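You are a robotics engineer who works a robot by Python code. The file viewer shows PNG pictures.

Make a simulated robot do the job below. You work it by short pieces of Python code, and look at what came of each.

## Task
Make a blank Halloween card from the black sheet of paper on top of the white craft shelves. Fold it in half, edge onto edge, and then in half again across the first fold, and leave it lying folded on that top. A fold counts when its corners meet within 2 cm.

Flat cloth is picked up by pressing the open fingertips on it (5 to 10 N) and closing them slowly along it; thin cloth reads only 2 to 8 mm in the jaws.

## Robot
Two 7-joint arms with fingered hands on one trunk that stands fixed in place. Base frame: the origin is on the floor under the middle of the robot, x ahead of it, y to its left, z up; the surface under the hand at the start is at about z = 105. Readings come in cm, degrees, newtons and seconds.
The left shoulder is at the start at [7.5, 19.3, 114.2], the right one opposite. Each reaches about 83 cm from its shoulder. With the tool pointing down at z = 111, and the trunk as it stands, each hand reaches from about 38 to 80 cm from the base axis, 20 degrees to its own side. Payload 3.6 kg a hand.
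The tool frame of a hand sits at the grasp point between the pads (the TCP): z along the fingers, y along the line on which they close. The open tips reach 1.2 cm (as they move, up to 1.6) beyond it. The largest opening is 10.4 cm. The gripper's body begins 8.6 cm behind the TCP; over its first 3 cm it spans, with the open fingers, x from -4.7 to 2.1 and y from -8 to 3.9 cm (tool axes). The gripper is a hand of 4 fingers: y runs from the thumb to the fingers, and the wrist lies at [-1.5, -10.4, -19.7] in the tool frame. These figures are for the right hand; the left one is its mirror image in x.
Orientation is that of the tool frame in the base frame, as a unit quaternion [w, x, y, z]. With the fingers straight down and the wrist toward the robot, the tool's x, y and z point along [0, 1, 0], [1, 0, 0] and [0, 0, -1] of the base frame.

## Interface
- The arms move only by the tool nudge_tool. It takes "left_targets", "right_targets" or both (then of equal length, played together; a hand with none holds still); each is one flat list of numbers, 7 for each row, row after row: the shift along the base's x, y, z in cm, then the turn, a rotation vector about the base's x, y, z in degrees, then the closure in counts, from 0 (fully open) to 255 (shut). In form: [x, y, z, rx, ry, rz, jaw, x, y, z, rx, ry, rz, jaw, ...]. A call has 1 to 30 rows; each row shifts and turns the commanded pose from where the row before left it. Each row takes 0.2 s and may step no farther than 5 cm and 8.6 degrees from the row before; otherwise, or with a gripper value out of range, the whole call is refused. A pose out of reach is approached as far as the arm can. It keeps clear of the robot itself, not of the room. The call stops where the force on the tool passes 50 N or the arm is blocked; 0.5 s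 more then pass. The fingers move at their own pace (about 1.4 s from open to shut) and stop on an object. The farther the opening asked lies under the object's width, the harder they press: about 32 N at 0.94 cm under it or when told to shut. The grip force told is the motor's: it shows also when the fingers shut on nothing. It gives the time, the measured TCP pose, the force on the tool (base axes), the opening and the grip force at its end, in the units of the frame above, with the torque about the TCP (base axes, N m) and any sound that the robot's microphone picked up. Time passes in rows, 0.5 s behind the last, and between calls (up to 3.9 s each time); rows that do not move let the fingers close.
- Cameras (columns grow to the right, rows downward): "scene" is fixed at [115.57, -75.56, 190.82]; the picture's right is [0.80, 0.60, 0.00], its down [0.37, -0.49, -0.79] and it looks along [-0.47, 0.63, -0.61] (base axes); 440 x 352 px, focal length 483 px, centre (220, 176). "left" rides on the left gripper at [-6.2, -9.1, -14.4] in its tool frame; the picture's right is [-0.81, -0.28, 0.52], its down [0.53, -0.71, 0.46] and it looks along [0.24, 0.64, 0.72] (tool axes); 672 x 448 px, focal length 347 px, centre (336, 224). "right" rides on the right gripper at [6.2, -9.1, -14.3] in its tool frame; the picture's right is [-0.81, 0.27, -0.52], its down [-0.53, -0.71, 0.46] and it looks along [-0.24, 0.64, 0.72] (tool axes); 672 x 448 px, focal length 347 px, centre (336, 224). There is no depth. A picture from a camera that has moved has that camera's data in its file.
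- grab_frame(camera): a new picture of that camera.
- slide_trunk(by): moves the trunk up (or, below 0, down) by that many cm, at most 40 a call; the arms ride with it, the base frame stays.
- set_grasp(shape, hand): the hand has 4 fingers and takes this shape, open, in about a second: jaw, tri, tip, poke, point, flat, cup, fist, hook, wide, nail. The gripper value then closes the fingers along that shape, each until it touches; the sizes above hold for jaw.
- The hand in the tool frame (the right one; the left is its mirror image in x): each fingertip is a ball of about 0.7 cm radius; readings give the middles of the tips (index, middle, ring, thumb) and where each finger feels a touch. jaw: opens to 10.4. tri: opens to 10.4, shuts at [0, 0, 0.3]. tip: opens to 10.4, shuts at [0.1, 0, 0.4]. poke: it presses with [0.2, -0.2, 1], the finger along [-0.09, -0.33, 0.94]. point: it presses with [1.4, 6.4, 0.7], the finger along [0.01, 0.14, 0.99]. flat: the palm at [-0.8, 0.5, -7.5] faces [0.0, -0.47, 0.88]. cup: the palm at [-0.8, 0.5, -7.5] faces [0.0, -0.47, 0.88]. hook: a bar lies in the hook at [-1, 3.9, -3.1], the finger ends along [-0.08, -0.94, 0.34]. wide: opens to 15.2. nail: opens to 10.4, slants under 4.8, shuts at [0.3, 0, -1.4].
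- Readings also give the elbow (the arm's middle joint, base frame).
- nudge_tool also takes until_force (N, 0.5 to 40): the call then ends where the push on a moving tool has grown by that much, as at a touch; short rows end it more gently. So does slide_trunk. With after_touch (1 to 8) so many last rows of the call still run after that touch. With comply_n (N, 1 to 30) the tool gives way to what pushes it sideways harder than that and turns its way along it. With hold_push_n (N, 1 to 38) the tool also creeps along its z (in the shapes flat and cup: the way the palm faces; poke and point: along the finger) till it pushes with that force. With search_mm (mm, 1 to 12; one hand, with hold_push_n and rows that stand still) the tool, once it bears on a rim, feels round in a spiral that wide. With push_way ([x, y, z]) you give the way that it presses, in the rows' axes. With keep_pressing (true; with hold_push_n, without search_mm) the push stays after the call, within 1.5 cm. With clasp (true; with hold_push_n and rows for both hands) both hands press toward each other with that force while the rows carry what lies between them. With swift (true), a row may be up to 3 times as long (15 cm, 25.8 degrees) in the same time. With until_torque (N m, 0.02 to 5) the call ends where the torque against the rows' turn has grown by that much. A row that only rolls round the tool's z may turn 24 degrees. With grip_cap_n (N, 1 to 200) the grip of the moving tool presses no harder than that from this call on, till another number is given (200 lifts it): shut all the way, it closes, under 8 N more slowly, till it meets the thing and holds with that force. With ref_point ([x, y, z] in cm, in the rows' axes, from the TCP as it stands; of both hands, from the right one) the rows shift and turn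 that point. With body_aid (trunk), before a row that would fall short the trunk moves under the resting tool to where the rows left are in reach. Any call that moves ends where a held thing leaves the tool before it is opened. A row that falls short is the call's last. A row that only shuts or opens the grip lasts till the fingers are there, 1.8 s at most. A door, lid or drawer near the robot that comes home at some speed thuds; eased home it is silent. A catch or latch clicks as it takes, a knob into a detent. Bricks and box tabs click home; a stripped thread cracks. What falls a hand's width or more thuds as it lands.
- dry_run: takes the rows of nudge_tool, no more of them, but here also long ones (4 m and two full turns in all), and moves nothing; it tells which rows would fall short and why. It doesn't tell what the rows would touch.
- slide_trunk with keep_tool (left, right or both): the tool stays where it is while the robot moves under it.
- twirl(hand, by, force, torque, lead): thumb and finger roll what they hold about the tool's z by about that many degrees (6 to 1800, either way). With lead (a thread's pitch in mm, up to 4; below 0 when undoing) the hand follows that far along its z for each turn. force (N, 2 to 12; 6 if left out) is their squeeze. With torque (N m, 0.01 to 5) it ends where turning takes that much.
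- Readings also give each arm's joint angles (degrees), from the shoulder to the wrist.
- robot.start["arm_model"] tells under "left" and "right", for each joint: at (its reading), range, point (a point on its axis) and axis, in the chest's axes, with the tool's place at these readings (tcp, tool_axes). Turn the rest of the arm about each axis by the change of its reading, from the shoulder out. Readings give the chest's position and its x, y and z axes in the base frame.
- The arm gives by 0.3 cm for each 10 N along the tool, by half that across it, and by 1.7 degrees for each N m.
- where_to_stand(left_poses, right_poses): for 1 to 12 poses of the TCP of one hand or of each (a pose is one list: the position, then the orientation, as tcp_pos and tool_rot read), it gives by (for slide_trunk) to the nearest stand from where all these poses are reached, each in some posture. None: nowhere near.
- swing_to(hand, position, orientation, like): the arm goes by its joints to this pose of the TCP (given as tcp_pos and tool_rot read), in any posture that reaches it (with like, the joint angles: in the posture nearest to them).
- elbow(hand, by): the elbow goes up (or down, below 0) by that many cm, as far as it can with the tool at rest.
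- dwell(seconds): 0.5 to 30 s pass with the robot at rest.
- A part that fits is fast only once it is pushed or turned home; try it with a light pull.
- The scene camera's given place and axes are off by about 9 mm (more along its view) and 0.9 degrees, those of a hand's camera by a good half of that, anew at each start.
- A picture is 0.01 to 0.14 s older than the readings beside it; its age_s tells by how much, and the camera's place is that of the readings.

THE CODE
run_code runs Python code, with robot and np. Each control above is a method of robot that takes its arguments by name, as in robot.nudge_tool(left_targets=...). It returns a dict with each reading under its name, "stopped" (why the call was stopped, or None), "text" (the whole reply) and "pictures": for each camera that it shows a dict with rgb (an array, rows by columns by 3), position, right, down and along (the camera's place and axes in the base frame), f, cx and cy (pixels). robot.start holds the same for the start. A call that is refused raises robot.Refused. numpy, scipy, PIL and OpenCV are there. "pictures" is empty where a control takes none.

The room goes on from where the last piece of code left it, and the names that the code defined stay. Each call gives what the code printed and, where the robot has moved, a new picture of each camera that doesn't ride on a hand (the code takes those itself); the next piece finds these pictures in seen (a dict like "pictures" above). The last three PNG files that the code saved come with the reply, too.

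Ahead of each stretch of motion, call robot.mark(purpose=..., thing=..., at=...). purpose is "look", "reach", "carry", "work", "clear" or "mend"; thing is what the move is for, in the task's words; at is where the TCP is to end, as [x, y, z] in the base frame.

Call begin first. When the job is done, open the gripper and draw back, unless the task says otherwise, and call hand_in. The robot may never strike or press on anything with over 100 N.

Request:
begin()

```text
The code runs in /workdir/runs/start0.
time: 0.0
left_tcp_pos: [26.46, 40.22, 131.31]
left_tool_rot: [0.0, 0.707, 0.707, 0.0]
left_contact_force: [0.1, -0.4, 0.3]
left_ft_torque: [0.0, -0.01, -0.03]
left_finger_gap: 10.38
left_grip_force: 0.0
left_shape: jaw
left_fingertips: [[-0.63, 5.85, 0.29], [1.11, 5.9, 0.45], [2.73, 5.95, 0.05], [-0.01, -5.94, 0.2]]
left_joint angles: [72.3, 121.2, 12.4, 97.3, 124.0, -101.8, 13.0]
left_elbow: [-1.68, 45.8, 128.31]
right_tcp_pos: [49.07, 7.07, 121.31]
right_tool_rot: [0.0, 0.707, 0.708, 0.0]
right_contact_force: [-0.3, 1.1, 0.3]
right_ft_torque: [0.0, 0.0, 0.0]
right_finger_gap: 10.35
right_grip_force: 0.0
right_shape: jaw
right_fingertips: [[0.63, 5.82, 0.32], [-1.04, 5.87, 0.38], [-2.84, 5.91, 0.05], [0.02, -5.88, 0.24]]
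right_joint angles: [150.5, 8.3, -76.3, 85.5, -97.7, 102.1, -104.4]
right_elbow: [34.17, -20.91, 130.52]
trunk travel left (down, up): [-37.5, 16.1]
chest position: [5.75, 0.07, 115.19]
chest axes: [[0.8653, 0.0, -0.5013], [0.0, 1.0, 0.0], [0.5013, 0.0, 0.8653]]
at 0 s; pictures: scene
```

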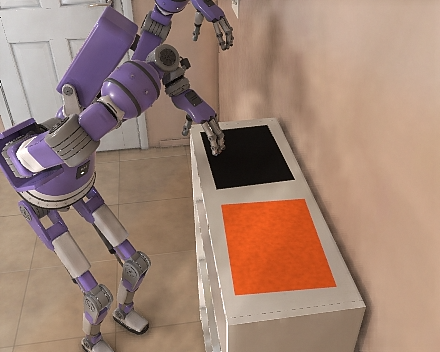

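```python
import numpy as np, cv2
from PIL import Image
print(robot.start.keys())
print(robot.start['arm_model'])
P={}
for c in ['scene','left','right']:
    r=robot.grab_frame(camera=c)
    p=r['pictures'][c]; P[c]=p
    print(c,{k:v for k,v in p.items() if k!='rgb'})
    im=Image.fromarray(p['rgb'])
    if c=='scene': im=im.resize((1320,1056),Image.LANCZOS)
    im.save(c+'.png')
```

```text
dict_keys(['stopped', 'text', 'time', 'left_tcp_pos', 'left_tool_rot', 'left_contact_force', 'left_ft_torque', 'left_finger_gap', 'left_grip_force', 'left_shape', 'left_fingertips', 'left_joint angles', 'left_elbow', 'right_tcp_pos', 'right_tool_rot', 'right_contact_force', 'right_ft_torque', 'right_finger_gap', 'right_grip_force', 'right_shape', 'right_fingertips', 'right_joint angles', 'right_elbow', 'trunk travel left (down, up)', 'chest position', 'chest axes', 'pictures', 'arm_model'])
{'left': {'at': [72.34, 121.24, 12.42, 97.34, 123.98, -101.79, 12.98], 'range': [[-66.0, 170.0], [-23.0, 147.0], [-147.0, 147.0], [2.0, 144.0], [-164.0, 164.0], [-115.0, 115.0], [-172.0, 172.0]], 'point': [[2.0, 12.46, 0.0], [2.0, 19.26, 0.0], [-2.63, 27.26, 1.47], [-13.07, 45.61, 7.79], [-12.76, 46.02, 17.44], [-9.18, 41.71, 36.2], [-4.11, 41.71, 34.06]], 'axis': [[0.0, -1.0, 0.0], [0.3034, 0.0, 0.9529], [0.4942, -0.855, -0.1574], [0.8609, 0.5065, -0.0483], [-0.1832, 0.2199, -0.9582], [-0.0875, -0.9744, -0.2069], [-0.9211, 0.0, 0.3893]], 'slides': [False, False, False, False, False, False, False], 'tcp': [9.75, 40.21, 24.37], 'tool_axes': [[0.0, 1.0, -0.0001], [0.8652, 0.0, 0.5014], [0.5014, 0.0, -0.8652]]}, 'right': {'at': [150.48, 8.31, -76.25, 85.46, -97.72, 102.13, -104.44], 'range': [[-66.0, 170.0], [-23.0, 147.0], [-147.0, 147.0], [2.0, 144.0], [-164.0, 164.0], [-115.0, 115.0], [-172.0, 172.0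]], 'point': [[2.0, -12.46, 0.0], [2.0, -19.26, 0.0], [6.56, -20.61, 8.06], [16.81, -20.97, 27.56], [17.35, -12.88, 32.84], [15.42, 5.66, 38.84], [20.49, 5.66, 36.7]], 'axis': [[0.0, -1.0, 0.0], [0.8702, 0.0, -0.4928], [0.4876, -0.1445, 0.861], [-0.8621, -0.2352, 0.4488], [-0.0986, 0.9467, 0.3067], [-0.3766, 0.2497, -0.8921], [0.9213, 0.0, -0.389]], 'slides': [False, False, False, False, False, False, False], 'tcp': [34.35, 7.16, 27.02], 'tool_axes': [[0.0001, 1.0, 0.0004], [0.8651, -0.0003, 0.5017], [0.5017, 0.0003, -0.8651]]}}
scene {'position': array([115.57, -75.56, 190.82]), 'right': array([0.803 , 0.5959, 0.    ]), 'down': array([ 0.3659, -0.4931, -0.7893]), 'along': array([-0.4704,  0.6338, -0.614 ]), 'f': 483.1, 'cx': 220.0, 'cy': 176.0, 'age_s': 0.102}
left {'position': array([ 17.55,  33.97, 145.61]), 'right': array([-0.2739, -0.8103, -0.5181]), 'down': array([-0.7125,  0.5328, -0.4566]), 'along': array([ 0.646 ,  0.2441, -0.7232]), 'f': 346.6, 'cx': 336.0, 'cy': 224.0, 'age_s': 0.125}
right {'position': array([ 39.95,  13.34, 135.74]), 'right': array([ 0.2754, -0.8097,  0.5182]), 'down': array([-0.7131, -0.5336, -0.4547]), 'along': array([ 0.6446, -0.2443, -0.7243]), 'f': 346.6, 'cx': 336.0, 'cy': 224.0, 'age_s': 0.1}
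at 0 s; pictures: scene.png, left.png, right.png
```

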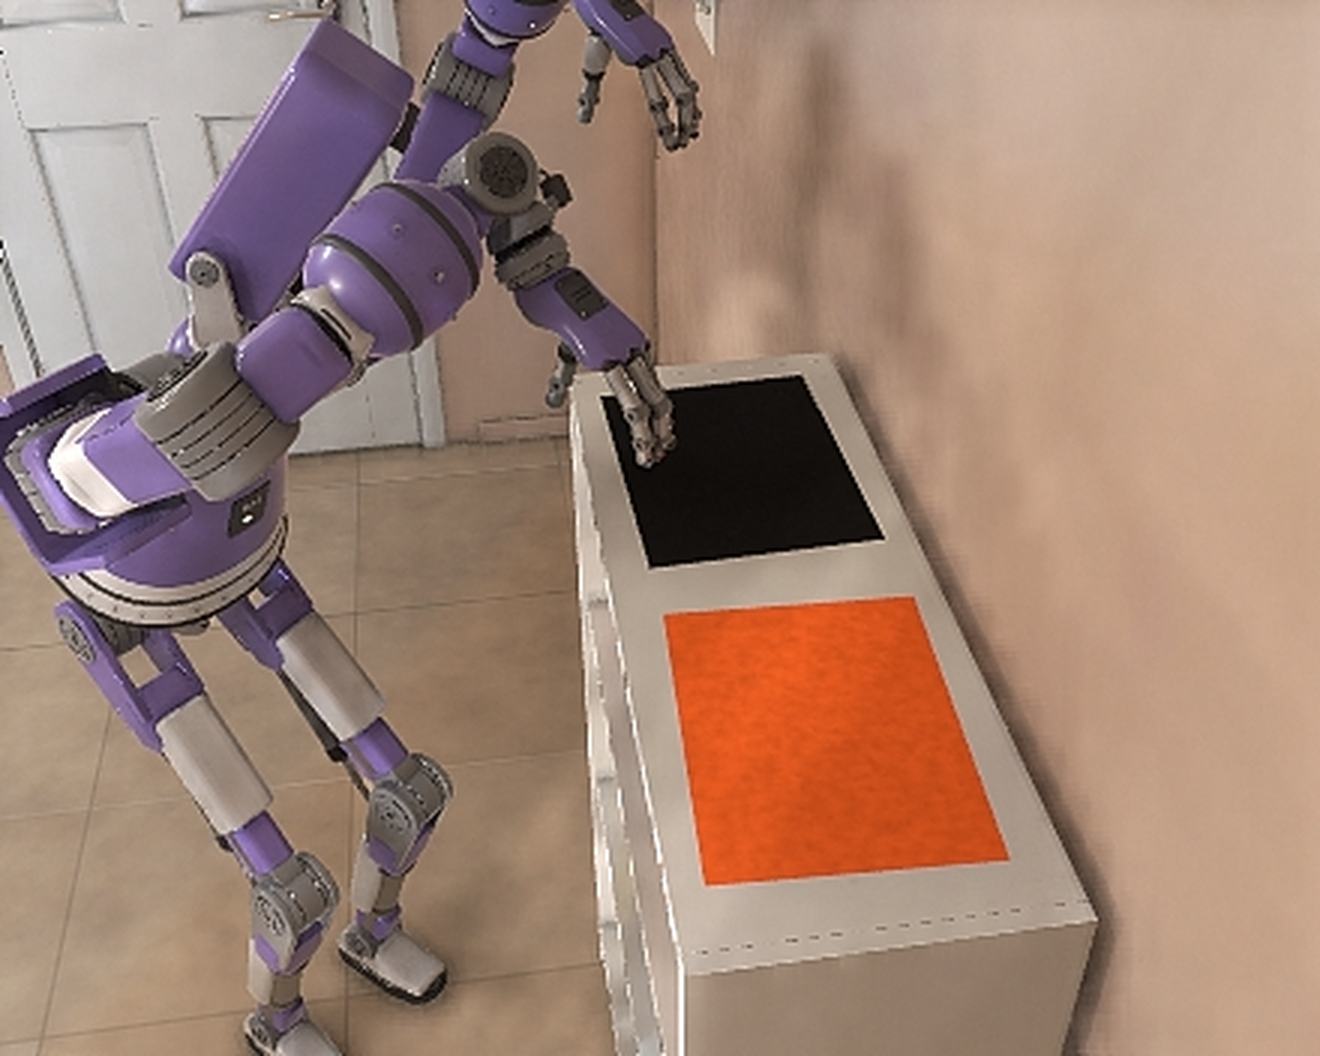

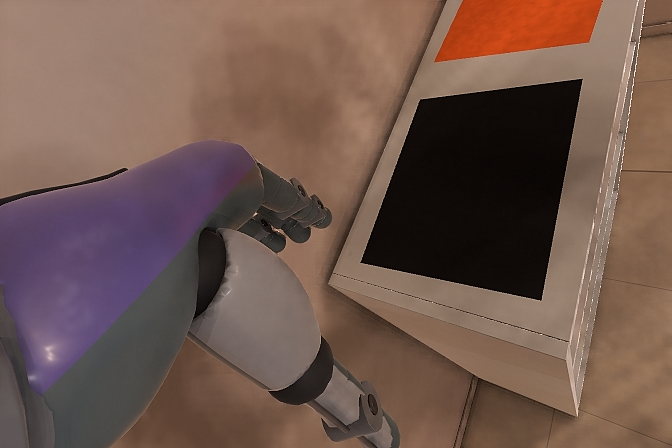

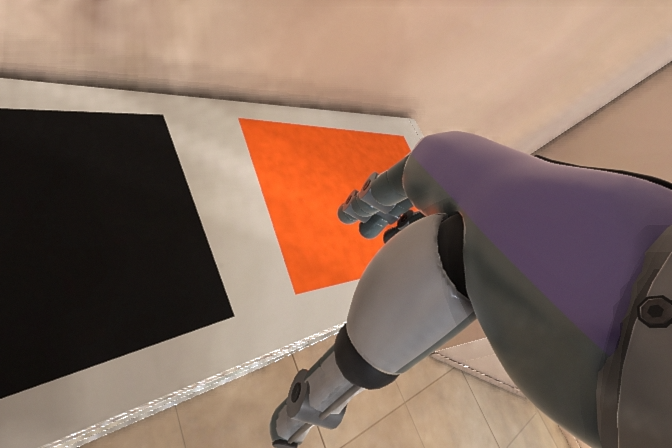

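```python
def ray(p,u,v):
    d=p['along']+p['right']*(u-p['cx'])/p['f']+p['down']*(v-p['cy'])/p['f']
    return np.array(p['position'],float),d/np.linalg.norm(d)
def hit(p,u,v,z):
    o,d=ray(p,u,v); return o+d*(z-o[2])/d[2]
def proj(p,X):
    X=np.array(X,float)-p['position']; z=X@p['along']
    return np.array([p['cx']+p['f']*(X@p['right'])/z,p['cy']+p['f']*(X@p['down'])/z])
def tri(obs):
    A=np.zeros((3,3));b=np.zeros(3)
    for p,u,v in obs:
        o,d=ray(p,u,v);M=np.eye(3)-np.outer(d,d);A+=M;b+=M@o
    X=np.linalg.solve(A,b)
    return X,[np.round(proj(p,X)-[u,v],1) for p,u,v in obs]
np.set_printoptions(precision=2,suppress=True)
S,L,R=P['scene'],P['left'],P['right']
bl={'near-left':[(S,600/3,396/3),(L,542,300)],
'far-left':[(S,803/3,375/3),(L,361,263)],
'far-right':[(S,885/3,539/3),(L,420,99.5),(R,163.5,114.5)],
'near-right':[(S,650/3,569/3),(L,583,79),(R,234,316.5)],
'or nl':[(S,664/3,614/3),(L,589,42),(R,296,294)],
'or fl':[(S,916/3,596/3),(L,434,62),(R,239,118.5)],
'top nl':[(S,570/3,376/3),(L,571,343)],
'top fl':[(S,830/3,353/3),(L,328,283)]}
for k,o in bl.items():
    print(k,tri(o),[hit(p,u,v,105) for p,u,v in o])
for u,v in [(706,885),(1009,860),(685,975),(1098,919)]: print(hit(S,u/3,v/3,105))
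```

```text
near-left (array([ 29.52,  29.44, 103.88]), [array([ 0.3, -0.1]), array([1.3, 0.4])]) [array([ 30.56,  27.98, 105.  ]), array([ 29.29,  29.64, 105.  ])]
far-left (array([ 45.33,  46.39, 104.08]), [array([ 0.4, -0.3]), array([1.1, 0.3])]) [array([ 46.06,  44.86, 105.  ]), array([ 44.86,  46.25, 105.  ])]
far-right (array([ 67.62,  25.45, 104.31]), [array([ 0. , -0.5]), array([0.1, 1.4]), array([ 2.4, -0.1])]) [array([ 68.1 ,  24.46, 105.  ]), array([ 67.1 ,  25.45, 105.  ]), array([ 66.81,  25.34, 105.  ])]
near-right (array([ 51.95,   8.49, 104.02]), [array([-0.2, -0.3]), array([-0.5,  1.4]), array([ 2. , -0.7])]) [array([ 52.78,   7.48, 105.  ]), array([ 51.29,   8.91, 105.  ]), array([ 51.44,   8.77, 105.  ])]
or nl (array([ 56.95,   3.93, 104.15]), [array([-0.2, -0.1]), array([-0.6,  0.8]), array([ 0.9, -0.3])]) [array([ 57.59,   3.16, 105.  ]), array([ 56.21,   4.41, 105.  ]), array([ 56.4 ,   4.26, 105.  ])]
or fl (array([ 74.07,  19.48, 104.29]), [array([-0.6,  0. ]), array([-0.6,  1.4]), array([ 1.9, -1.1])]) [array([ 74.52,  18.81, 105.  ]), array([ 73.34,  19.49, 105.  ]), array([ 72.95,  19.43, 105.  ])]
top nl (array([ 24.75,  29.88, 104.46]), [array([-0., -0.]), array([0.1, 0. ])]) [array([ 25.32,  29.21, 105.  ]), array([ 24.66,  29.93, 105.  ])]
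top fl (array([ 45.29,  52.36, 104.12]), [array([ 0.5, -0.4]), array([1.4, 0.4])]) [array([ 46.01,  50.72, 105.  ]), array([ 44.88,  52.17, 105.  ])]
[ 77.91 -19.16 105.  ]
[ 94.71  -3.83 105.  ]
[ 81.17 -26.32 105.  ]
[102.18  -4.9  105.  ]
at 0 s; pictures: none, as the robot has not moved
```

```python
def crop(p,x0,y0,x1,y1,s,name,gamma=1.0):
    a=p['rgb'][y0:y1,x0:x1].astype(float)/255
    a=(a**gamma*255).astype(np.uint8)
    Image.fromarray(a).resize(((x1-x0)*s,(y1-y0)*s),Image.BICUBIC).save(name)
crop(L,310,30,660,430,3,'a.png',0.6)
crop(S,170,100,330,220,8,'b.png',0.6)
crop(R,0,50,440,448,3,'c.png',0.6)
```

```text
at 0 s; pictures: a.png, b.png, c.png
```

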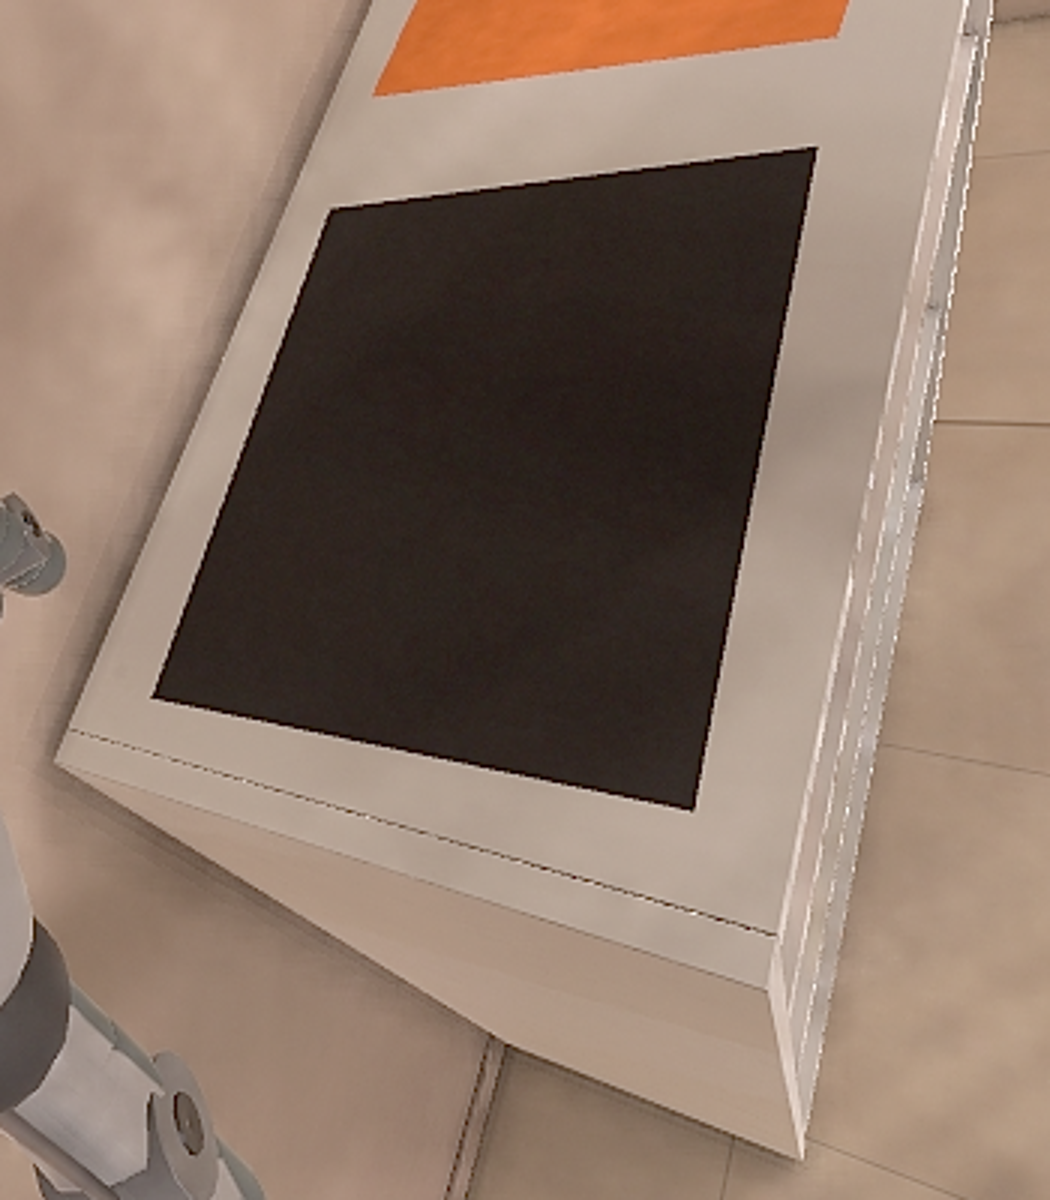

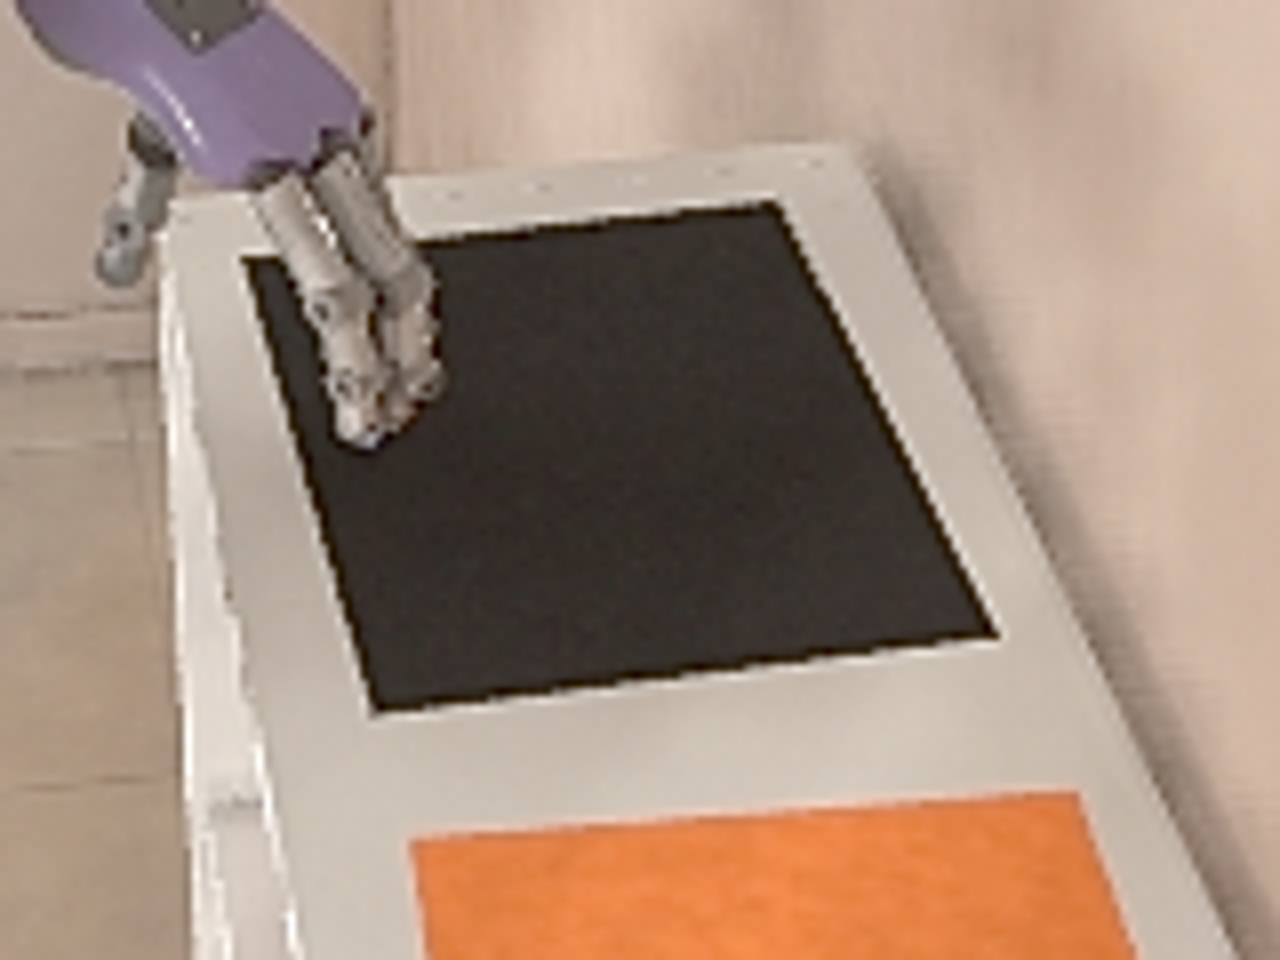

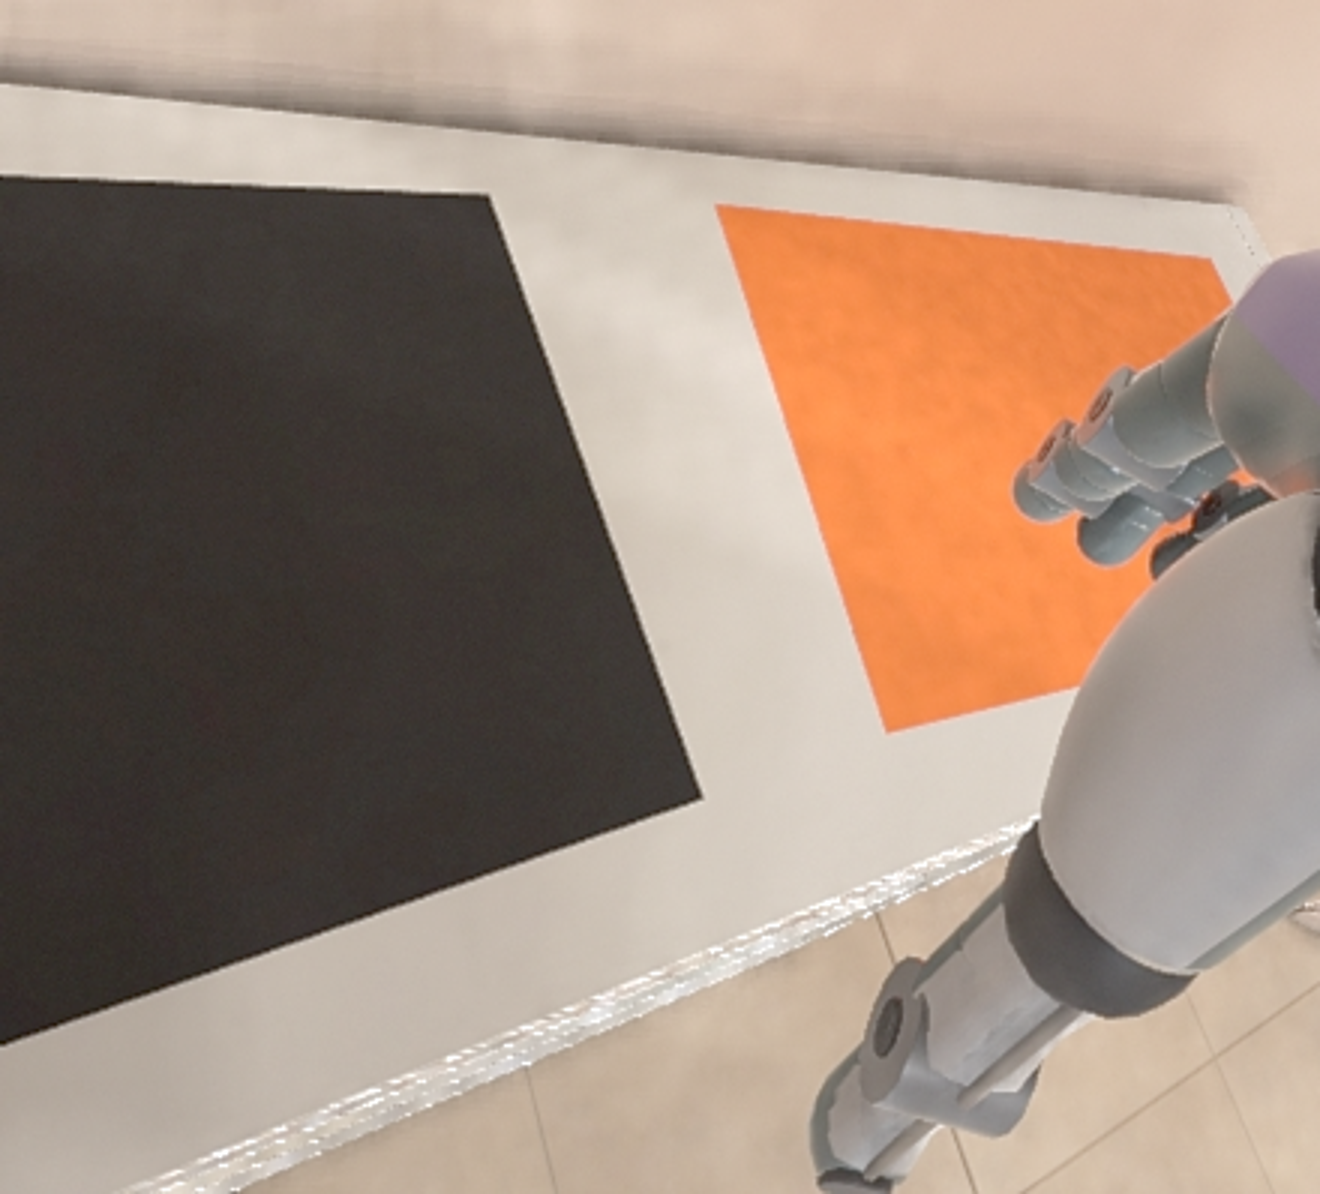

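```python
from scipy.optimize import least_squares
from scipy.spatial.transform import Rotation as Ro
def adj(p,d,hand=None):
    q=dict(p); M=np.array([p['right'],p['down'],p['along']]).T
    q['position']=np.array(p['position'])+M@d[:3]
    M2=M@Ro.from_rotvec(np.radians(d[3:6])).as_matrix()
    q['right'],q['down'],q['along']=M2.T
    return q
def cS(x,y): return (170+x/8,100+y/8)
def cL(x,y): return (310+x/3,30+y/3)
def cR(x,y): return (x/3,50+y/3)
obs={'NL':[('s',cS(241,256)),('l',cL(695,811))],'FL':[('s',cS(781,201)),('l',cL(151,697))],
'FR':[('s',cS(1001,637)),('l',cL(330,210)),('r',cR(490,195))],'NR':[('s',cS(371,717)),('l',cL(818,146)),('r',cR(704,799))],
'oNL':[('s',cS(411,841)),('l',cL(838,37)),('r',cR(887,734))],'oFL':[('s',cS(1078,791)),('l',cL(373,97)),('r',cR(716,204))],
'oFR':[('s',(1009/3,860/3)),('r',cR(1212,259))],
'tNL':[('s',cS(169,200)),('l',cL(768,990))],'tFL':[('s',cS(851,141)),('l',cL(55,763))],
'tFR':[('s',(1098/3,919/3)),('r',cR(1240,206))]}
names=list(obs)
def res(x):
    cams={'s':adj(S,x[0:6]),'l':adj(L,x[6:12]),'r':adj(R,x[12:18])}
    z=x[18]; r=[]
    for i,n in enumerate(names):
        X=[x[19+2*i],x[20+2*i],z]
        for c,uv in obs[n]: r+=list((proj(cams[c],X)-uv)/0.5)
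    r+=list(x[0:3]/[.5,.5,.8])+list(x[3:6]/.55)+list(x[6:9]/.33)+list(x[9:12]/.33)+list(x[12:15]/.33)+list(x[15:18]/.33)+[(z-105)/0.5]
    return np.array(r)
x0=np.r_[np.zeros(18),105,np.concatenate([hit(S,*obs[n][0][1],105)[:2] for n in names])]
sol=least_squares(res,x0);x=sol.x
print(x[:19],sol.cost)
A=np.array([1,-1,0])/2**.5;B=np.array([1,1,0])/2**.5;Z=np.array([0,0,1.])
T=np.array([A,B,Z]).T
def ab(X): return T.T@np.array(X,float)
def W(a,b,z): return T@np.array([a,b,z],float)
for i,n in enumerate(names):
    X=np.array([x[19+2*i],x[20+2*i],x[18]]);print(n,X,ab(X))
CAL={'scene':x[0:6],'left':x[6:12],'right':x[12:18]}
# floor/wall line
Lc=adj(L,CAL['left'])
for uv in [cL(483,1040),cL(505,1047),cL(443,1199),cL(470,1199),cL(803,1160)]: print(ab(hit(Lc,*uv,0)),ab(hit(Lc,*uv,8)))
```

```text
[  0.11  -0.02   0.17   0.29  -0.16   0.4   -0.02  -0.01   0.01  -0.04
   0.15  -0.25   0.1    0.01  -0.1    0.07   0.15   0.2  104.73] 6.639547922302256
NL [ 29.34  29.51 104.73] [ -0.12  41.61 104.73]
FL [ 45.08  46.25 104.73] [ -0.83  64.58 104.73]
FR [ 67.28  25.38 104.73] [ 29.63  65.52 104.73]
NR [ 51.69   8.58 104.73] [ 30.48  42.62 104.73]
oNL [ 56.58   4.05 104.73] [ 37.14  42.87 104.73]
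oFL [ 73.61  19.42 104.73] [ 38.32  65.78 104.73]
oFR [ 94.06  -3.36 104.73] [ 68.89  64.13 104.73]
tNL [ 23.61  31.05 104.73] [ -5.26  38.65 104.73]
tFL [ 44.72  52.16 104.73] [ -5.26  68.5  104.73]
tFR [101.5   -4.43 104.73] [ 74.9   68.64 104.73]
[-5.63 71.41  0.  ] [-5.96 69.49  8.  ]
[-5.43 68.8   0.  ] [-5.77 67.02  8.  ]
[-24.33  71.1    0.  ] [-23.63  69.19   8.  ]
[-22.98  68.27   0.  ] [-22.35  66.52   8.  ]
[-4.81 38.54  0.  ] [-5.18 38.43  8.  ]
at 0 s; pictures: none, as the robot has not moved
```

```python
ZT=104.8
AM=robot.start['arm_model']
ST=dict(robot.start)
def qR(q): return Ro.from_quat([q[1],q[2],q[3],q[0]]).as_matrix()
def Rq(M):
    q=Ro.from_matrix(M).as_quat(); return [q[3],q[0],q[1],q[2]]
def fk(h,q,st=None):
    st=st or ST
    m=AM[h]; C=np.array(st['chest axes']).T; c=np.array(st['chest position'])
    Rm=np.eye(3);t=np.zeros(3);pts=[]
    for i in range(7):
        p=np.array(m['point'][i]);ax=np.array(m['axis'][i]);ax/=np.linalg.norm(ax)
        pts.append(c+C@(Rm@p+t))
        Ri=Ro.from_rotvec(ax*np.radians(q[i]-m['at'][i])).as_matrix()
        t=t+Rm@(p-Ri@p);Rm=Rm@Ri
    return c+C@(Rm@np.array(m['tcp'])+t),C@Rm@np.array(m['tool_axes']).T,np.array(pts)
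print(fk('left',AM['left']['at']))
def ik(h,p,M,q0,w=0.02):
    rg=np.array(AM[h]['range']);q0=np.clip(q0,rg[:,0]+1.1,rg[:,1]-1.1)
    def f(q):
        P_,M_,_=fk(h,q)
        return np.r_[P_-p,np.degrees(Ro.from_matrix(M_@M.T).as_rotvec())*.5,w*(q-q0)]
    s=least_squares(f,q0,bounds=(rg[:,0]+1,rg[:,1]-1))
    return s.x,np.linalg.norm(s.fun[:6])
def RA(phi,yaw=0):
    f=np.radians(phi); z=np.cos(f)*A-np.sin(f)*Z; y=np.sin(f)*A+np.cos(f)*Z
    return Ro.from_euler('z',yaw,degrees=True).as_matrix()@np.array([np.cross(y,z),y,z]).T
def cur(h,st=None):
    st=st or ST
    return np.array(st[h+'_tcp_pos'],float),qR(st[h+'_tool_rot'])
def torows(start,wps):
    p,M=start;rows=[]
    for p2,M2,j in wps:
        rows+=list(np.array(p2)-p)+list(np.degrees(Ro.from_matrix(M2@M.T).as_rotvec()))+[j];p,M=np.array(p2),M2
    return [float(v) for v in rows]
wps=[(W(-14,53,112),RA(45),120),(W(-7,53,105),RA(20),120)]
for th in [30,50,70,90,110,130,150,170]:
    t=np.radians(th);wps.append((W(7-14*np.cos(t),53,105+14*np.sin(t)),RA(min(th,148)),255))
q=np.array(AM['left']['at'])
for p,M,j in wps:
    q,e=ik('left',p,M,q);print(ab(p),q.round(0),round(e,2),'elbow',ab(fk('left',q)[2][3]),'wrist',ab(fk('left',q)[2][5]))
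print(robot.dry_run(left_targets=torows(cur('left'),wps))['text'])
```

```text
(array([ 26.4 ,  40.28, 131.39]), array([[-0.,  1.,  0.],
       [ 1.,  0.,  0.],
       [-0.,  0., -1.]]), array([[  7.48,  12.53, 114.19],
       [  7.48,  19.33, 114.19],
       [  4.21,  27.33, 117.78],
       [ -1.65,  45.68, 128.48],
       [  3.45,  46.09, 136.68],
       [ 15.95,  41.78, 151.12],
       [ 19.27,  41.78, 146.72]]))
[-14.  53. 112.] [133. 126. -84.  95. 162. -80. -72.] 0.21 elbow [-38.55  26.8  111.  ] wrist [-35.32  54.48 118.8 ]
[ -7.  53. 105.] [ 168.  137. -120.  100.  163.  -73.  -83.] 0.07 elbow [-34.03  26.26  97.73] wrist [-29.15  54.47 102.  ]
[ -5.12  53.   112.  ] [ 161.  128. -106.  107.  158.  -66.  -68.] 0.04 elbow [-35.72  28.79 102.44] wrist [-27.44  54.52 112.78]
[ -2.    53.   115.72] [154. 115. -90. 109. 142. -68. -45.] 0.06 elbow [-35.39  33.76 108.41] wrist [-22.7   54.52 124.07]
[  2.21  53.   118.16] [155.  97. -84. 106. 126. -79. -24.] 0.05 elbow [-31.09  40.55 114.02] wrist [-14.38  54.51 133.08]
[  7.  53. 119.] [158.  77. -86.  99. 117. -92. -13.] 0.04 elbow [-23.95  45.44 120.36] wrist [ -3.47  54.49 138.7 ]
[ 11.79  53.   118.16] [ 157.   58.  -93.   88.  113. -102.   -9.] 0.04 elbow [-15.17  47.39 125.48] wrist [  8.69  54.48 140.25]
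[ 16.    53.   115.72] [ 153.   40.  -99.   74.  110. -111.  -10.] 0.05 elbow [ -5.54  47.14 127.59] wrist [ 20.63  54.47 137.54]
[ 19.12  53.   112.  ] [ 150.   23. -116.   59.  114. -114.  -16.] 0.1 elbow [  3.22  44.64 127.91] wrist [ 30.24  54.43 131.3 ]
[ 20.79  53.   107.43] [ 145.   22. -117.   58.  113. -109.  -15.] 0.0 elbow [  4.67  44.98 125.8 ] wrist [ 31.98  54.5  126.75]
every row is in reach
left fingertips at the last pose, as now bent (base frame): [[53.7, 20.3, 102.4], [54.9, 21.6, 102.3], [56.4, 22.5, 102.4], [49.8, 25.1, 112.4]]
at 0 s; pictures: scene
```

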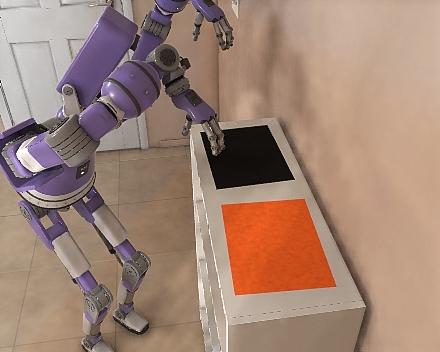

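```python
def RB(head,tilt):
    # flat hand: heading measured from +b toward -a, fingers tilted down by tilt
    M0=np.array([np.cross(B,-Z),B,-Z]).T   # z down, y=+b : fingers 28 deg down
    M=Ro.from_rotvec(A*np.radians(28-tilt)).as_matrix()@M0
    return Ro.from_euler('z',head,degrees=True).as_matrix()@M
tipF=np.array([-1,10.5,-1.9])
print(ab(RB(0,20)@[0,.88,.47]))
for head in [0,15,30,45]:
  for tilt in [20,30]:
    q=np.array(AM['right']['at']);M=RB(head,tilt);wps=[]
    for t in [(25,45,105.5),(17,45,105.5),(9,45,105.5),(9,53,105.5)]:
        p=W(*t)-M@tipF;wps.append((p,M,0))
        q,e=ik('right',p,M,q);print(head,tilt,t,q.round(0),round(e,2),'elbow',ab(fk('right',q)[2][3]).round(),'wrist',ab(fk('right',q)[2][5]).round())
    print(robot.dry_run(right_targets=torows(cur('right'),wps))['text'][:300])
```

```text
[-0.    0.94 -0.34]
0 20 (25, 45, 105.5) [ 126.   28.  -83.  128. -118.   70. -118.] 0.09 elbow [ 48.   4. 118.] wrist [ 25.  22. 120.]
0 20 (17, 45, 105.5) [ 128.   14.  -83.  130. -122.   78. -105.] 0.04 elbow [ 44.  10. 119.] wrist [ 18.  22. 120.]
0 20 (9, 45, 105.5) [ 130.   -1.  -83.  127. -123.   85.  -94.] 0.03 elbow [ 38.  16. 120.] wrist [ 10.  22. 120.]
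0 20 (9, 53, 105.5) [ 129.   -6.  -85.  109. -123.   77. -104.] 0.04 elbow [ 36.  18. 119.] wrist [  9.  30. 120.]
right hand would fall short: row 3 (row 3: the arm would meet the other arm; short by 2.5 cm and 0.0 degrees; another posture of the arm reaches the last pose; with body_aid the robot looks for a place from which the rows are in reach)
right fingertips at the last pose, as now bent (base frame): [[3
0 30 (25, 45, 105.5) [ 129.   24.  -79.  120. -104.   77. -126.] 0.07 elbow [ 47.   6. 119.] wrist [ 25.  25. 124.]
0 30 (17, 45, 105.5) [ 131.   11.  -80.  122. -106.   81. -112.] 0.03 elbow [ 43.  11. 121.] wrist [ 18.  25. 124.]
0 30 (9, 45, 105.5) [ 134.   -2.  -79.  119. -107.   84. -101.] 0.02 elbow [ 37.  16. 122.] wrist [ 10.  25. 124.]
0 30 (9, 53, 105.5) [ 133.   -9.  -82.  100. -108.   79. -113.] 0.04 elbow [ 34.  18. 121.] wrist [  9.  33. 124.]
every row is in reach
right fingertips at the last pose, as now bent (base frame): [[39.3, 29.0, 103.5], [40.6, 27.8, 103.4], [41.8, 26.6, 103.8], [31.5, 20.3, 104.0]]
15 20 (25, 45, 105.5) [ 121.   34.  -79.  123. -106.   60. -147.] 0.11 elbow [ 49.   0. 115.] wrist [ 31.  23. 120.]
15 20 (17, 45, 105.5) [ 123.   23.  -80.  127. -114.   66. -130.] 0.04 elbow [ 47.   6. 116.] wrist [ 24.  23. 120.]
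15 20 (9, 45, 105.5) [ 125.    9.  -81.  128. -120.   73. -116.] 0.04 elbow [ 42.  12. 117.] wrist [ 16.  23. 120.]
15 20 (9, 53, 105.5) [ 124.    2.  -82.  109. -119.   67. -127.] 0.04 elbow [ 40.  15. 117.] wrist [ 15.  31. 120.]
every row is in reach
right fingertips at the last pose, as now bent (base frame): [[40.3, 28.2, 102.7], [41.8, 27.5, 102.6], [43.2, 26.6, 103.0], [35.0, 17.9, 101.2]]
15 30 (25, 45, 105.5) [ 124.   28.  -75.  115.  -97.   73. -151.] 0.09 elbow [ 48.   3. 117.] wrist [ 31.  26. 124.]
15 30 (17, 45, 105.5) [ 126.   18.  -76.  119. -101.   75. -136.] 0.03 elbow [ 45.   8. 118.] wrist [ 23.  26. 124.]
15 30 (9, 45, 105.5) [ 129.    5.  -77.  119. -105.   78. -123.] 0.03 elbow [ 41.  13. 120.] wrist [ 15.  26. 124.]
15 30 (9, 53, 105.5) [ 128.   -2.  -79.  100. -105.   74. -134.] 0.04 elbow [ 38.  16. 119.] wrist [ 15.  33. 124.]
every row is in reach
right fingertips at the last pose, as now bent (base frame): [[40.1, 27.9, 103.5], [41.6, 27.1, 103.4], [43.0, 26.3, 103.8], [34.7, 17.5, 104.0]]
30 20 (25, 45, 105.5) [ 122.   36.  -81.  115.  -91.   55. -171.] 1.72 elbow [ 49.  -0. 116.] wrist [ 35.  25. 120.]
30 20 (17, 45, 105.5) [ 123.   28.  -81.  119.  -97.   55. -160.] 0.03 elbow [ 48.   3. 116.] wrist [ 29.  25. 120.]
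30 20 (9, 45, 105.5) [ 124.   17.  -82.  122. -107.   58. -142.] 0.05 elbow [ 45.   9. 117.] wrist [ 21.  25. 120.]
30 20 (9, 53, 105.5) [ 124.    7.  -82.  103. -103.   56. -153.] 0.05 elbow [ 42.  13. 116.] wrist [ 21.  33. 120.]
right hand would fall short: row 1 (row 1: joint 7 at its end (1 is at the shoulder); short by 0.8 cm and 4.0 degrees; another posture of the arm reaches the last pose; with body_aid the robot looks for a place from which the rows are in reach)
right fingertips at the last pose, as now bent (base fr
30 30 (25, 45, 105.5) [ 120.   28.  -71.  109.  -90.   73. -171.] 1.74 elbow [ 48.   3. 115.] wrist [ 34.  27. 124.]
30 30 (17, 45, 105.5) [ 121.   21.  -72.  112.  -93.   73. -162.] 0.02 elbow [ 46.   7. 116.] wrist [ 28.  28. 124.]
30 30 (9, 45, 105.5) [ 124.   10.  -74.  115.  -98.   73. -148.] 0.03 elbow [ 43.  12. 117.] wrist [ 20.  28. 124.]
30 30 (9, 53, 105.5) [ 124.    1.  -76.   95.  -97.   71. -159.] 0.05 elbow [ 39.  15. 117.] wrist [ 20.  36. 124.]
right hand would fall short: row 1 (row 1: joint 7 at its end (1 is at the shoulder); short by 0.8 cm and 3.0 degrees; another posture of the arm reaches the last pose; with body_aid the robot looks for a place from which the rows are in reach)
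right fingertips at the last pose, as now bent (base fr
45 20 (25, 45, 105.5) [ 137.   34. -100.  118.  -91.   38. -171.] 8.84 elbow [ 48.  -0. 122.] wrist [ 33.  24. 119.]
45 20 (17, 45, 105.5) [ 130.   28.  -90.  117.  -90.   46. -171.] 4.76 elbow [ 48.   3. 119.] wrist [ 30.  26. 120.]
45 20 (9, 45, 105.5) [ 126.   19.  -85.  114.  -89.   50. -171.] 0.82 elbow [ 45.   8. 118.] wrist [ 25.  28. 120.]
45 20 (9, 53, 105.5) [ 128.    9.  -88.  100.  -90.   46. -171.] 3.38 elbow [ 42.  12. 119.] wrist [ 23.  34. 120.]
right hand would fall short: row 1, 2, 3, 4 (row 1: joint 7 at its end (1 is at the shoulder); short by 4.7 cm and 22.0 degrees; another posture of the arm reaches the last pose; with body_aid the robot looks for a place from which the rows are in reach)
right fingertips at the last pose, as now ben
45 30 (25, 45, 105.5) [ 126.   29.  -79.  113.  -90.   67. -171.] 9.07 elbow [ 48.   3. 118.] wrist [ 32.  26. 124.]
45 30 (17, 45, 105.5) [ 122.   21.  -74.  111.  -90.   71. -171.] 4.81 elbow [ 46.   7. 116.] wrist [ 28.  28. 124.]
45 30 (9, 45, 105.5) [ 121.   11.  -72.  108.  -90.   72. -171.] 0.87 elbow [ 43.  11. 115.] wrist [ 23.  30. 124.]
45 30 (9, 53, 105.5) [ 127.    3.  -80.   95.  -90.   65. -171.] 4.03 elbow [ 40.  14. 118.] wrist [ 21.  36. 124.]
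right hand would fall short: row 1, 2, 3, 4 (row 1: joint 7 at its end (1 is at the shoulder); short by 4.4 cm and 22.0 degrees; another posture of the arm reaches the last pose; with body_aid the robot looks for a place from which the rows are in reach)
right fingertips at the last pose, as now ben
at 0 s; pictures: scene
```

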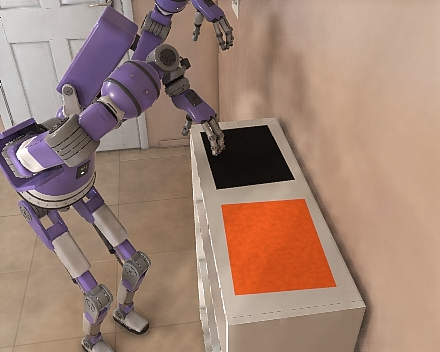

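```python
def upd(r,show=True):
    global ST
    ST={**ST,**{k:v for k,v in r.items() if k not in('pictures',)}}
    if show:
        print('t',r.get('time'),'stopped:',r.get('stopped'))
        for h in ['left','right']:
            if h+'_tcp_pos' in r:
                print(h,'abz',ab(r[h+'_tcp_pos']),'F',ab(r[h+'_contact_force']),'gap',r[h+'_finger_gap'],'grip',r[h+'_grip_force'],'q',r[h+'_joint angles'])
    return r
def tips(h):
    p,M=cur(h); return np.array([ab(p+M@np.array(t)) for t in ST[h+'_fingertips']])
robot.mark(purpose='reach',thing='black sheet of paper',at=list(W(25,45,105.5)-RB(15,25)@tipF))
r=upd(robot.set_grasp(shape='flat',hand='right'));print(r['text'])
M=RB(15,25)
wl=[(W(-14,53,112),RA(45),120),(W(-7,53,105),RA(20),120)]
for th in [30,50,70,90,110,130,150,170]:
    t=np.radians(th);wl.append((W(7-14*np.cos(t),53,105+14*np.sin(t)),RA(min(th,148)),255))
wr=[(W(17,45,105.5)-M@tipF,M,0)]*len(wl)
for t in [(17,39,107),(12,42,113),(9,46,105.5),(9,53,105.5),(9,60,105.5)]:
    wr.append((W(*t)-M@tipF,M,0));wl.append(wl[-1])
print(robot.dry_run(left_targets=torows(cur('left'),wl),right_targets=torows(cur('right'),wr))['text'])
```

```text
t 0.9 stopped: None
left abz [ -9.73  47.15 131.32] F [-0.14  0.    0.5 ] gap 10.38 grip 0.0 q [72.3, 121.2, 12.4, 97.3, 124.0, -101.8, 13.0]
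right abz [ 29.69  39.7  121.31] F [-0.07  0.07  0.  ] gap 0.0 grip 0.0 q [150.5, 8.3, -76.3, 85.4, -97.7, 102.1, -104.4]
time: 0.9
left_tcp_pos: [26.46, 40.22, 131.32]
left_tool_rot: [0.0, 0.707, 0.707, 0.0]
left_contact_force: [-0.1, 0.1, 0.5]
left_ft_torque: [0.02, 0.0, 0.01]
left_finger_gap: 10.38
left_grip_force: 0.0
left_shape: jaw
left_fingertips: [[-0.63, 5.85, 0.29], [1.11, 5.9, 0.45], [2.73, 5.95, 0.05], [-0.01, -5.94, 0.2]]
left_joint angles: [72.3, 121.2, 12.4, 97.3, 124.0, -101.8, 13.0]
left_elbow: [-1.68, 45.8, 128.31]
right_tcp_pos: [49.07, 7.08, 121.31]
right_tool_rot: [0.0, 0.707, 0.708, 0.0]
right_contact_force: [0.0, 0.1, 0.0]
right_ft_torque: [0.02, 0.02, 0.04]
right_finger_gap: 0.0
right_grip_force: 0.0
right_shape: flat
right_fingertips: [[1.13, 9.18, -1.84], [-1.09, 10.4, -1.76], [-3.2, 9.45, -2.15], [4.83, 5.12, -4.47]]
right_joint angles: [150.5, 8.3, -76.3, 85.4, -97.7, 102.1, -104.4]
right_elbow: [34.17, -20.91, 130.52]
trunk travel left (down, up): [-37.5, 16.1]
chest position: [5.75, 0.07, 115.19]
chest axes: [[0.8653, 0.0, -0.5013], [0.0, 1.0, 0.0], [0.5013, 0.0, 0.8653]]
every row is in reach
left fingertips at the last pose, as now bent (base frame): [[53.7, 20.3, 102.4], [54.9, 21.6, 102.3], [56.4, 22.5, 102.4], [49.8, 25.1, 112.4]]
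right fingertips at the last pose, as now bent (base frame): [[46.3, 36.1, 105.4], [48.8, 36.0, 105.4], [50.2, 34.2, 105.7], [41.1, 34.3, 107.8]]
at 1 s; pictures: scene
```

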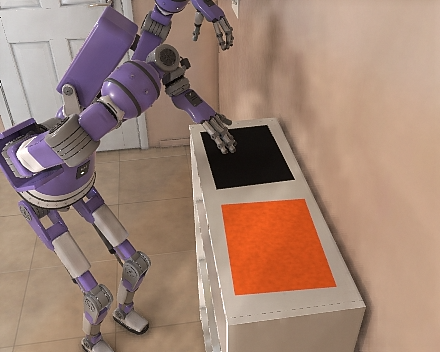

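```python
from scipy.spatial.transform import Slerp
tipF=np.array([-1.09,10.4,-1.76])
def RB(head,tilt,roll=4):
    M0=np.array([np.cross(B,-Z),B,-Z]).T
    M=Ro.from_rotvec(B*np.radians(roll)).as_matrix()@Ro.from_rotvec(A*np.radians(28-tilt)).as_matrix()@M0
    return Ro.from_euler('z',head,degrees=True).as_matrix()@M
def interp(start,wps,j0,ds=3.5,da=7.5,n=None):
    p,M=start;out=[];j=j0
    for k,(p2,M2,j2) in enumerate(wps):
        p2=np.array(p2,float);rv=Ro.from_matrix(M2@M.T).as_rotvec()
        m=n[k] if n else int(max(1,np.ceil(np.linalg.norm(p2-p)/ds),np.ceil(np.degrees(np.linalg.norm(rv))/da)))
        for i in range(1,m+1):
            s=i/m;out.append((p+(p2-p)*s,Ro.from_rotvec(rv*s).as_matrix()@M,int(round(j+(j2-j)*s))))
        p,M,j=p2,M2,j2
    return out
JAW={'left':0,'right':0}
def go(h,wps,ds=3.5,da=7.5,n=None,dry=False,show=True,**kw):
    st=cur(h);pl=interp(st,wps,JAW[h],ds,da,n);rows=torows(st,pl)
    if dry: print(len(pl),robot.dry_run(**{h+'_targets':rows})['text']);return
    r=upd(robot.nudge_tool(**{h+'_targets':rows},**kw),show);JAW[h]=pl[-1][2];return r
def snap(*cams):
    out={}
    for c in cams:
        p=robot.grab_frame(camera=c)['pictures'][c];P[c]=adj(p,CAL[c]);out[c]=P[c];HIST.append((c,p,dict(ST)))
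    return out
HIST=[]
def show3(g=0.6):
    snap('scene','left','right')
    crop(P['scene'],150,70,330,220,6,'s.png',g)
    crop(P['left'],0,0,672,448,2,'l.png',g);crop(P['right'],0,0,672,448,2,'r.png',g)
MB=RB(15,22)
print([ab(MB@np.array(t)) for t in ST['right_fingertips']])
pB=W(25,45.6,ZT+0.7)-MB@tipF
robot.mark(purpose='reach',thing='black sheet of paper',at=list(pB))
go('right',[(pB+2.0*Z,MB,0)])
r=go('right',[(pB-1.0*Z,MB,0)],ds=0.3,until_force=3)
print(r['text']);print(tips('right'))
```

```text
[array([-3.21,  8.39,  2.86]), array([-1.39, 10.15,  2.75]), array([0.92, 9.74, 2.9 ]), array([-5.52,  3.31,  5.31])]
t 3.2 stopped: None
left abz [ -9.74  47.14 131.32] F [-0.14 -0.42 -0.2 ] gap 10.38 grip 0.1 q [72.3, 121.2, 12.4, 97.3, 124.0, -101.8, 13.0]
right abz [ 26.32  35.51 105.01] F [-0.28 -0.14 -0.3 ] gap 9.61 grip 0.0 q [120.2, 31.5, -72.4, 117.3, -98.7, 65.6, -149.9]
t 5.8 stopped: stopped in row 11 (right hand): the force on the tool changed by as much as was asked; the commanded pose now lies on the row's line, as far along as the tool got
left abz [ -9.75  47.14 131.31] F [ 0.35  0.35 -0.3 ] gap 10.38 grip 0.1 q [72.3, 121.2, 12.4, 97.3, 124.0, -101.8, 13.0]
right abz [ 26.47  35.44 102.53] F [-0.42  0.85  2.5 ] gap 9.61 grip 0.2 q [117.2, 32.3, -73.9, 118.8, -102.4, 63.7, -149.5]
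time: 5.8
left_tcp_pos: [26.44, 40.23, 131.31]
left_tool_rot: [0.0, 0.707, 0.707, 0.0]
left_contact_force: [0.5, 0.0, -0.3]
left_ft_torque: [0.0, -0.01, -0.01]
left_finger_gap: 10.38
left_grip_force: 0.1
left_shape: jaw
left_fingertips: [[-0.63, 5.85, 0.29], [1.11, 5.9, 0.45], [2.73, 5.95, 0.05], [-0.01, -5.94, 0.2]]
left_joint angles: [72.3, 121.2, 12.4, 97.3, 124.0, -101.8, 13.0]
left_elbow: [-1.68, 45.8, 128.31]
right_tcp_pos: [43.78, 6.34, 102.53]
right_tool_rot: [-0.018, 0.261, 0.963, 0.064]
right_contact_force: [0.3, 0.9, 2.5]
right_ft_torque: [0.19, -0.13, -0.01]
right_finger_gap: 9.61
right_grip_force: 0.2
right_shape: flat
right_fingertips: [[1.22, 9.63, -2.53], [-1.14, 10.61, -2.13], [-3.16, 9.81, -2.36], [4.14, 5.6, -4.74]]
right_joint angles: [117.2, 32.3, -73.9, 118.8, -102.4, 63.7, -149.5]
right_elbow: [35.36, -33.68, 113.51]
right joints allow a turn about the tool's z of: [350.0, -10.0]
trunk travel left (down, up): [-37.5, 16.1]
chest position: [5.74, 0.08, 115.19]
chest axes: [[0.8654, 0.0, -0.5012], [0.0, 1.0, -0.0001], [0.5012, 0.0001, 0.8654]]
stopped in row 11 (right hand): the force on the tool changed by as much as was asked; the commanded pose now lies on the row's line, as far along as the tool got
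[[ 23.15  44.16 106.22]
 [ 25.15  45.74 105.77]
 [ 27.31  45.47 105.77]
 [ 21.54  39.33 108.15]]
at 6 s; pictures: scene
```

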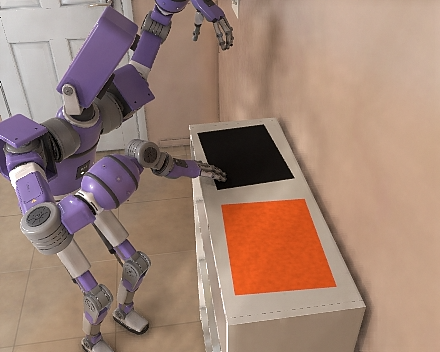

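```python
ZT=105.0
snap('scene','left','right')
def rotz(d): return Ro.from_euler('z',d,degrees=True).as_matrix()
def slide(h,c0,da,db,rot,n,F,**kw):
    # turn about c0 (a,b) by rot while c0 shifts by (da,db)
    p,M=cur(h);c=W(c0[0],c0[1],p[2]);wps=[]
    for i in range(1,n+1):
        s=i/n;Rz=rotz(rot*s);wps.append((c+W(da*s,db*s,0)+Rz@(p-c),Rz@M,JAW[h]))
    return go(h,wps,n=[1]*n,hold_push_n=F,push_way=[0,0,-1],**kw)
robot.mark(purpose='work',thing='black sheet of paper',at=list(cur('right')[0]+W(-8.1,0,0)))
r=slide('right',(14.8,53.6),-3,0,-0.7,7,5)
print(tips('right'));show3()
```

```text
t 7.6 stopped: None
left abz [ -9.74  47.11 131.33] F [-0.28  0.14 -0.6 ] gap 10.38 grip 0.0 q [72.3, 121.2, 12.4, 97.3, 124.0, -101.8, 13.0]
right abz [ 23.19  35.31 102.48] F [0.78 0.35 4.5 ] gap 9.61 grip 0.0 q [117.6, 28.9, -74.5, 122.1, -106.8, 65.0, -141.5]
[[ 20.    44.05 106.24]
 [ 21.86  45.71 105.66]
 [ 24.17  45.31 105.78]
 [ 18.34  39.22 108.14]]
at 8 s; pictures: scene, s.png, l.png, r.png
```

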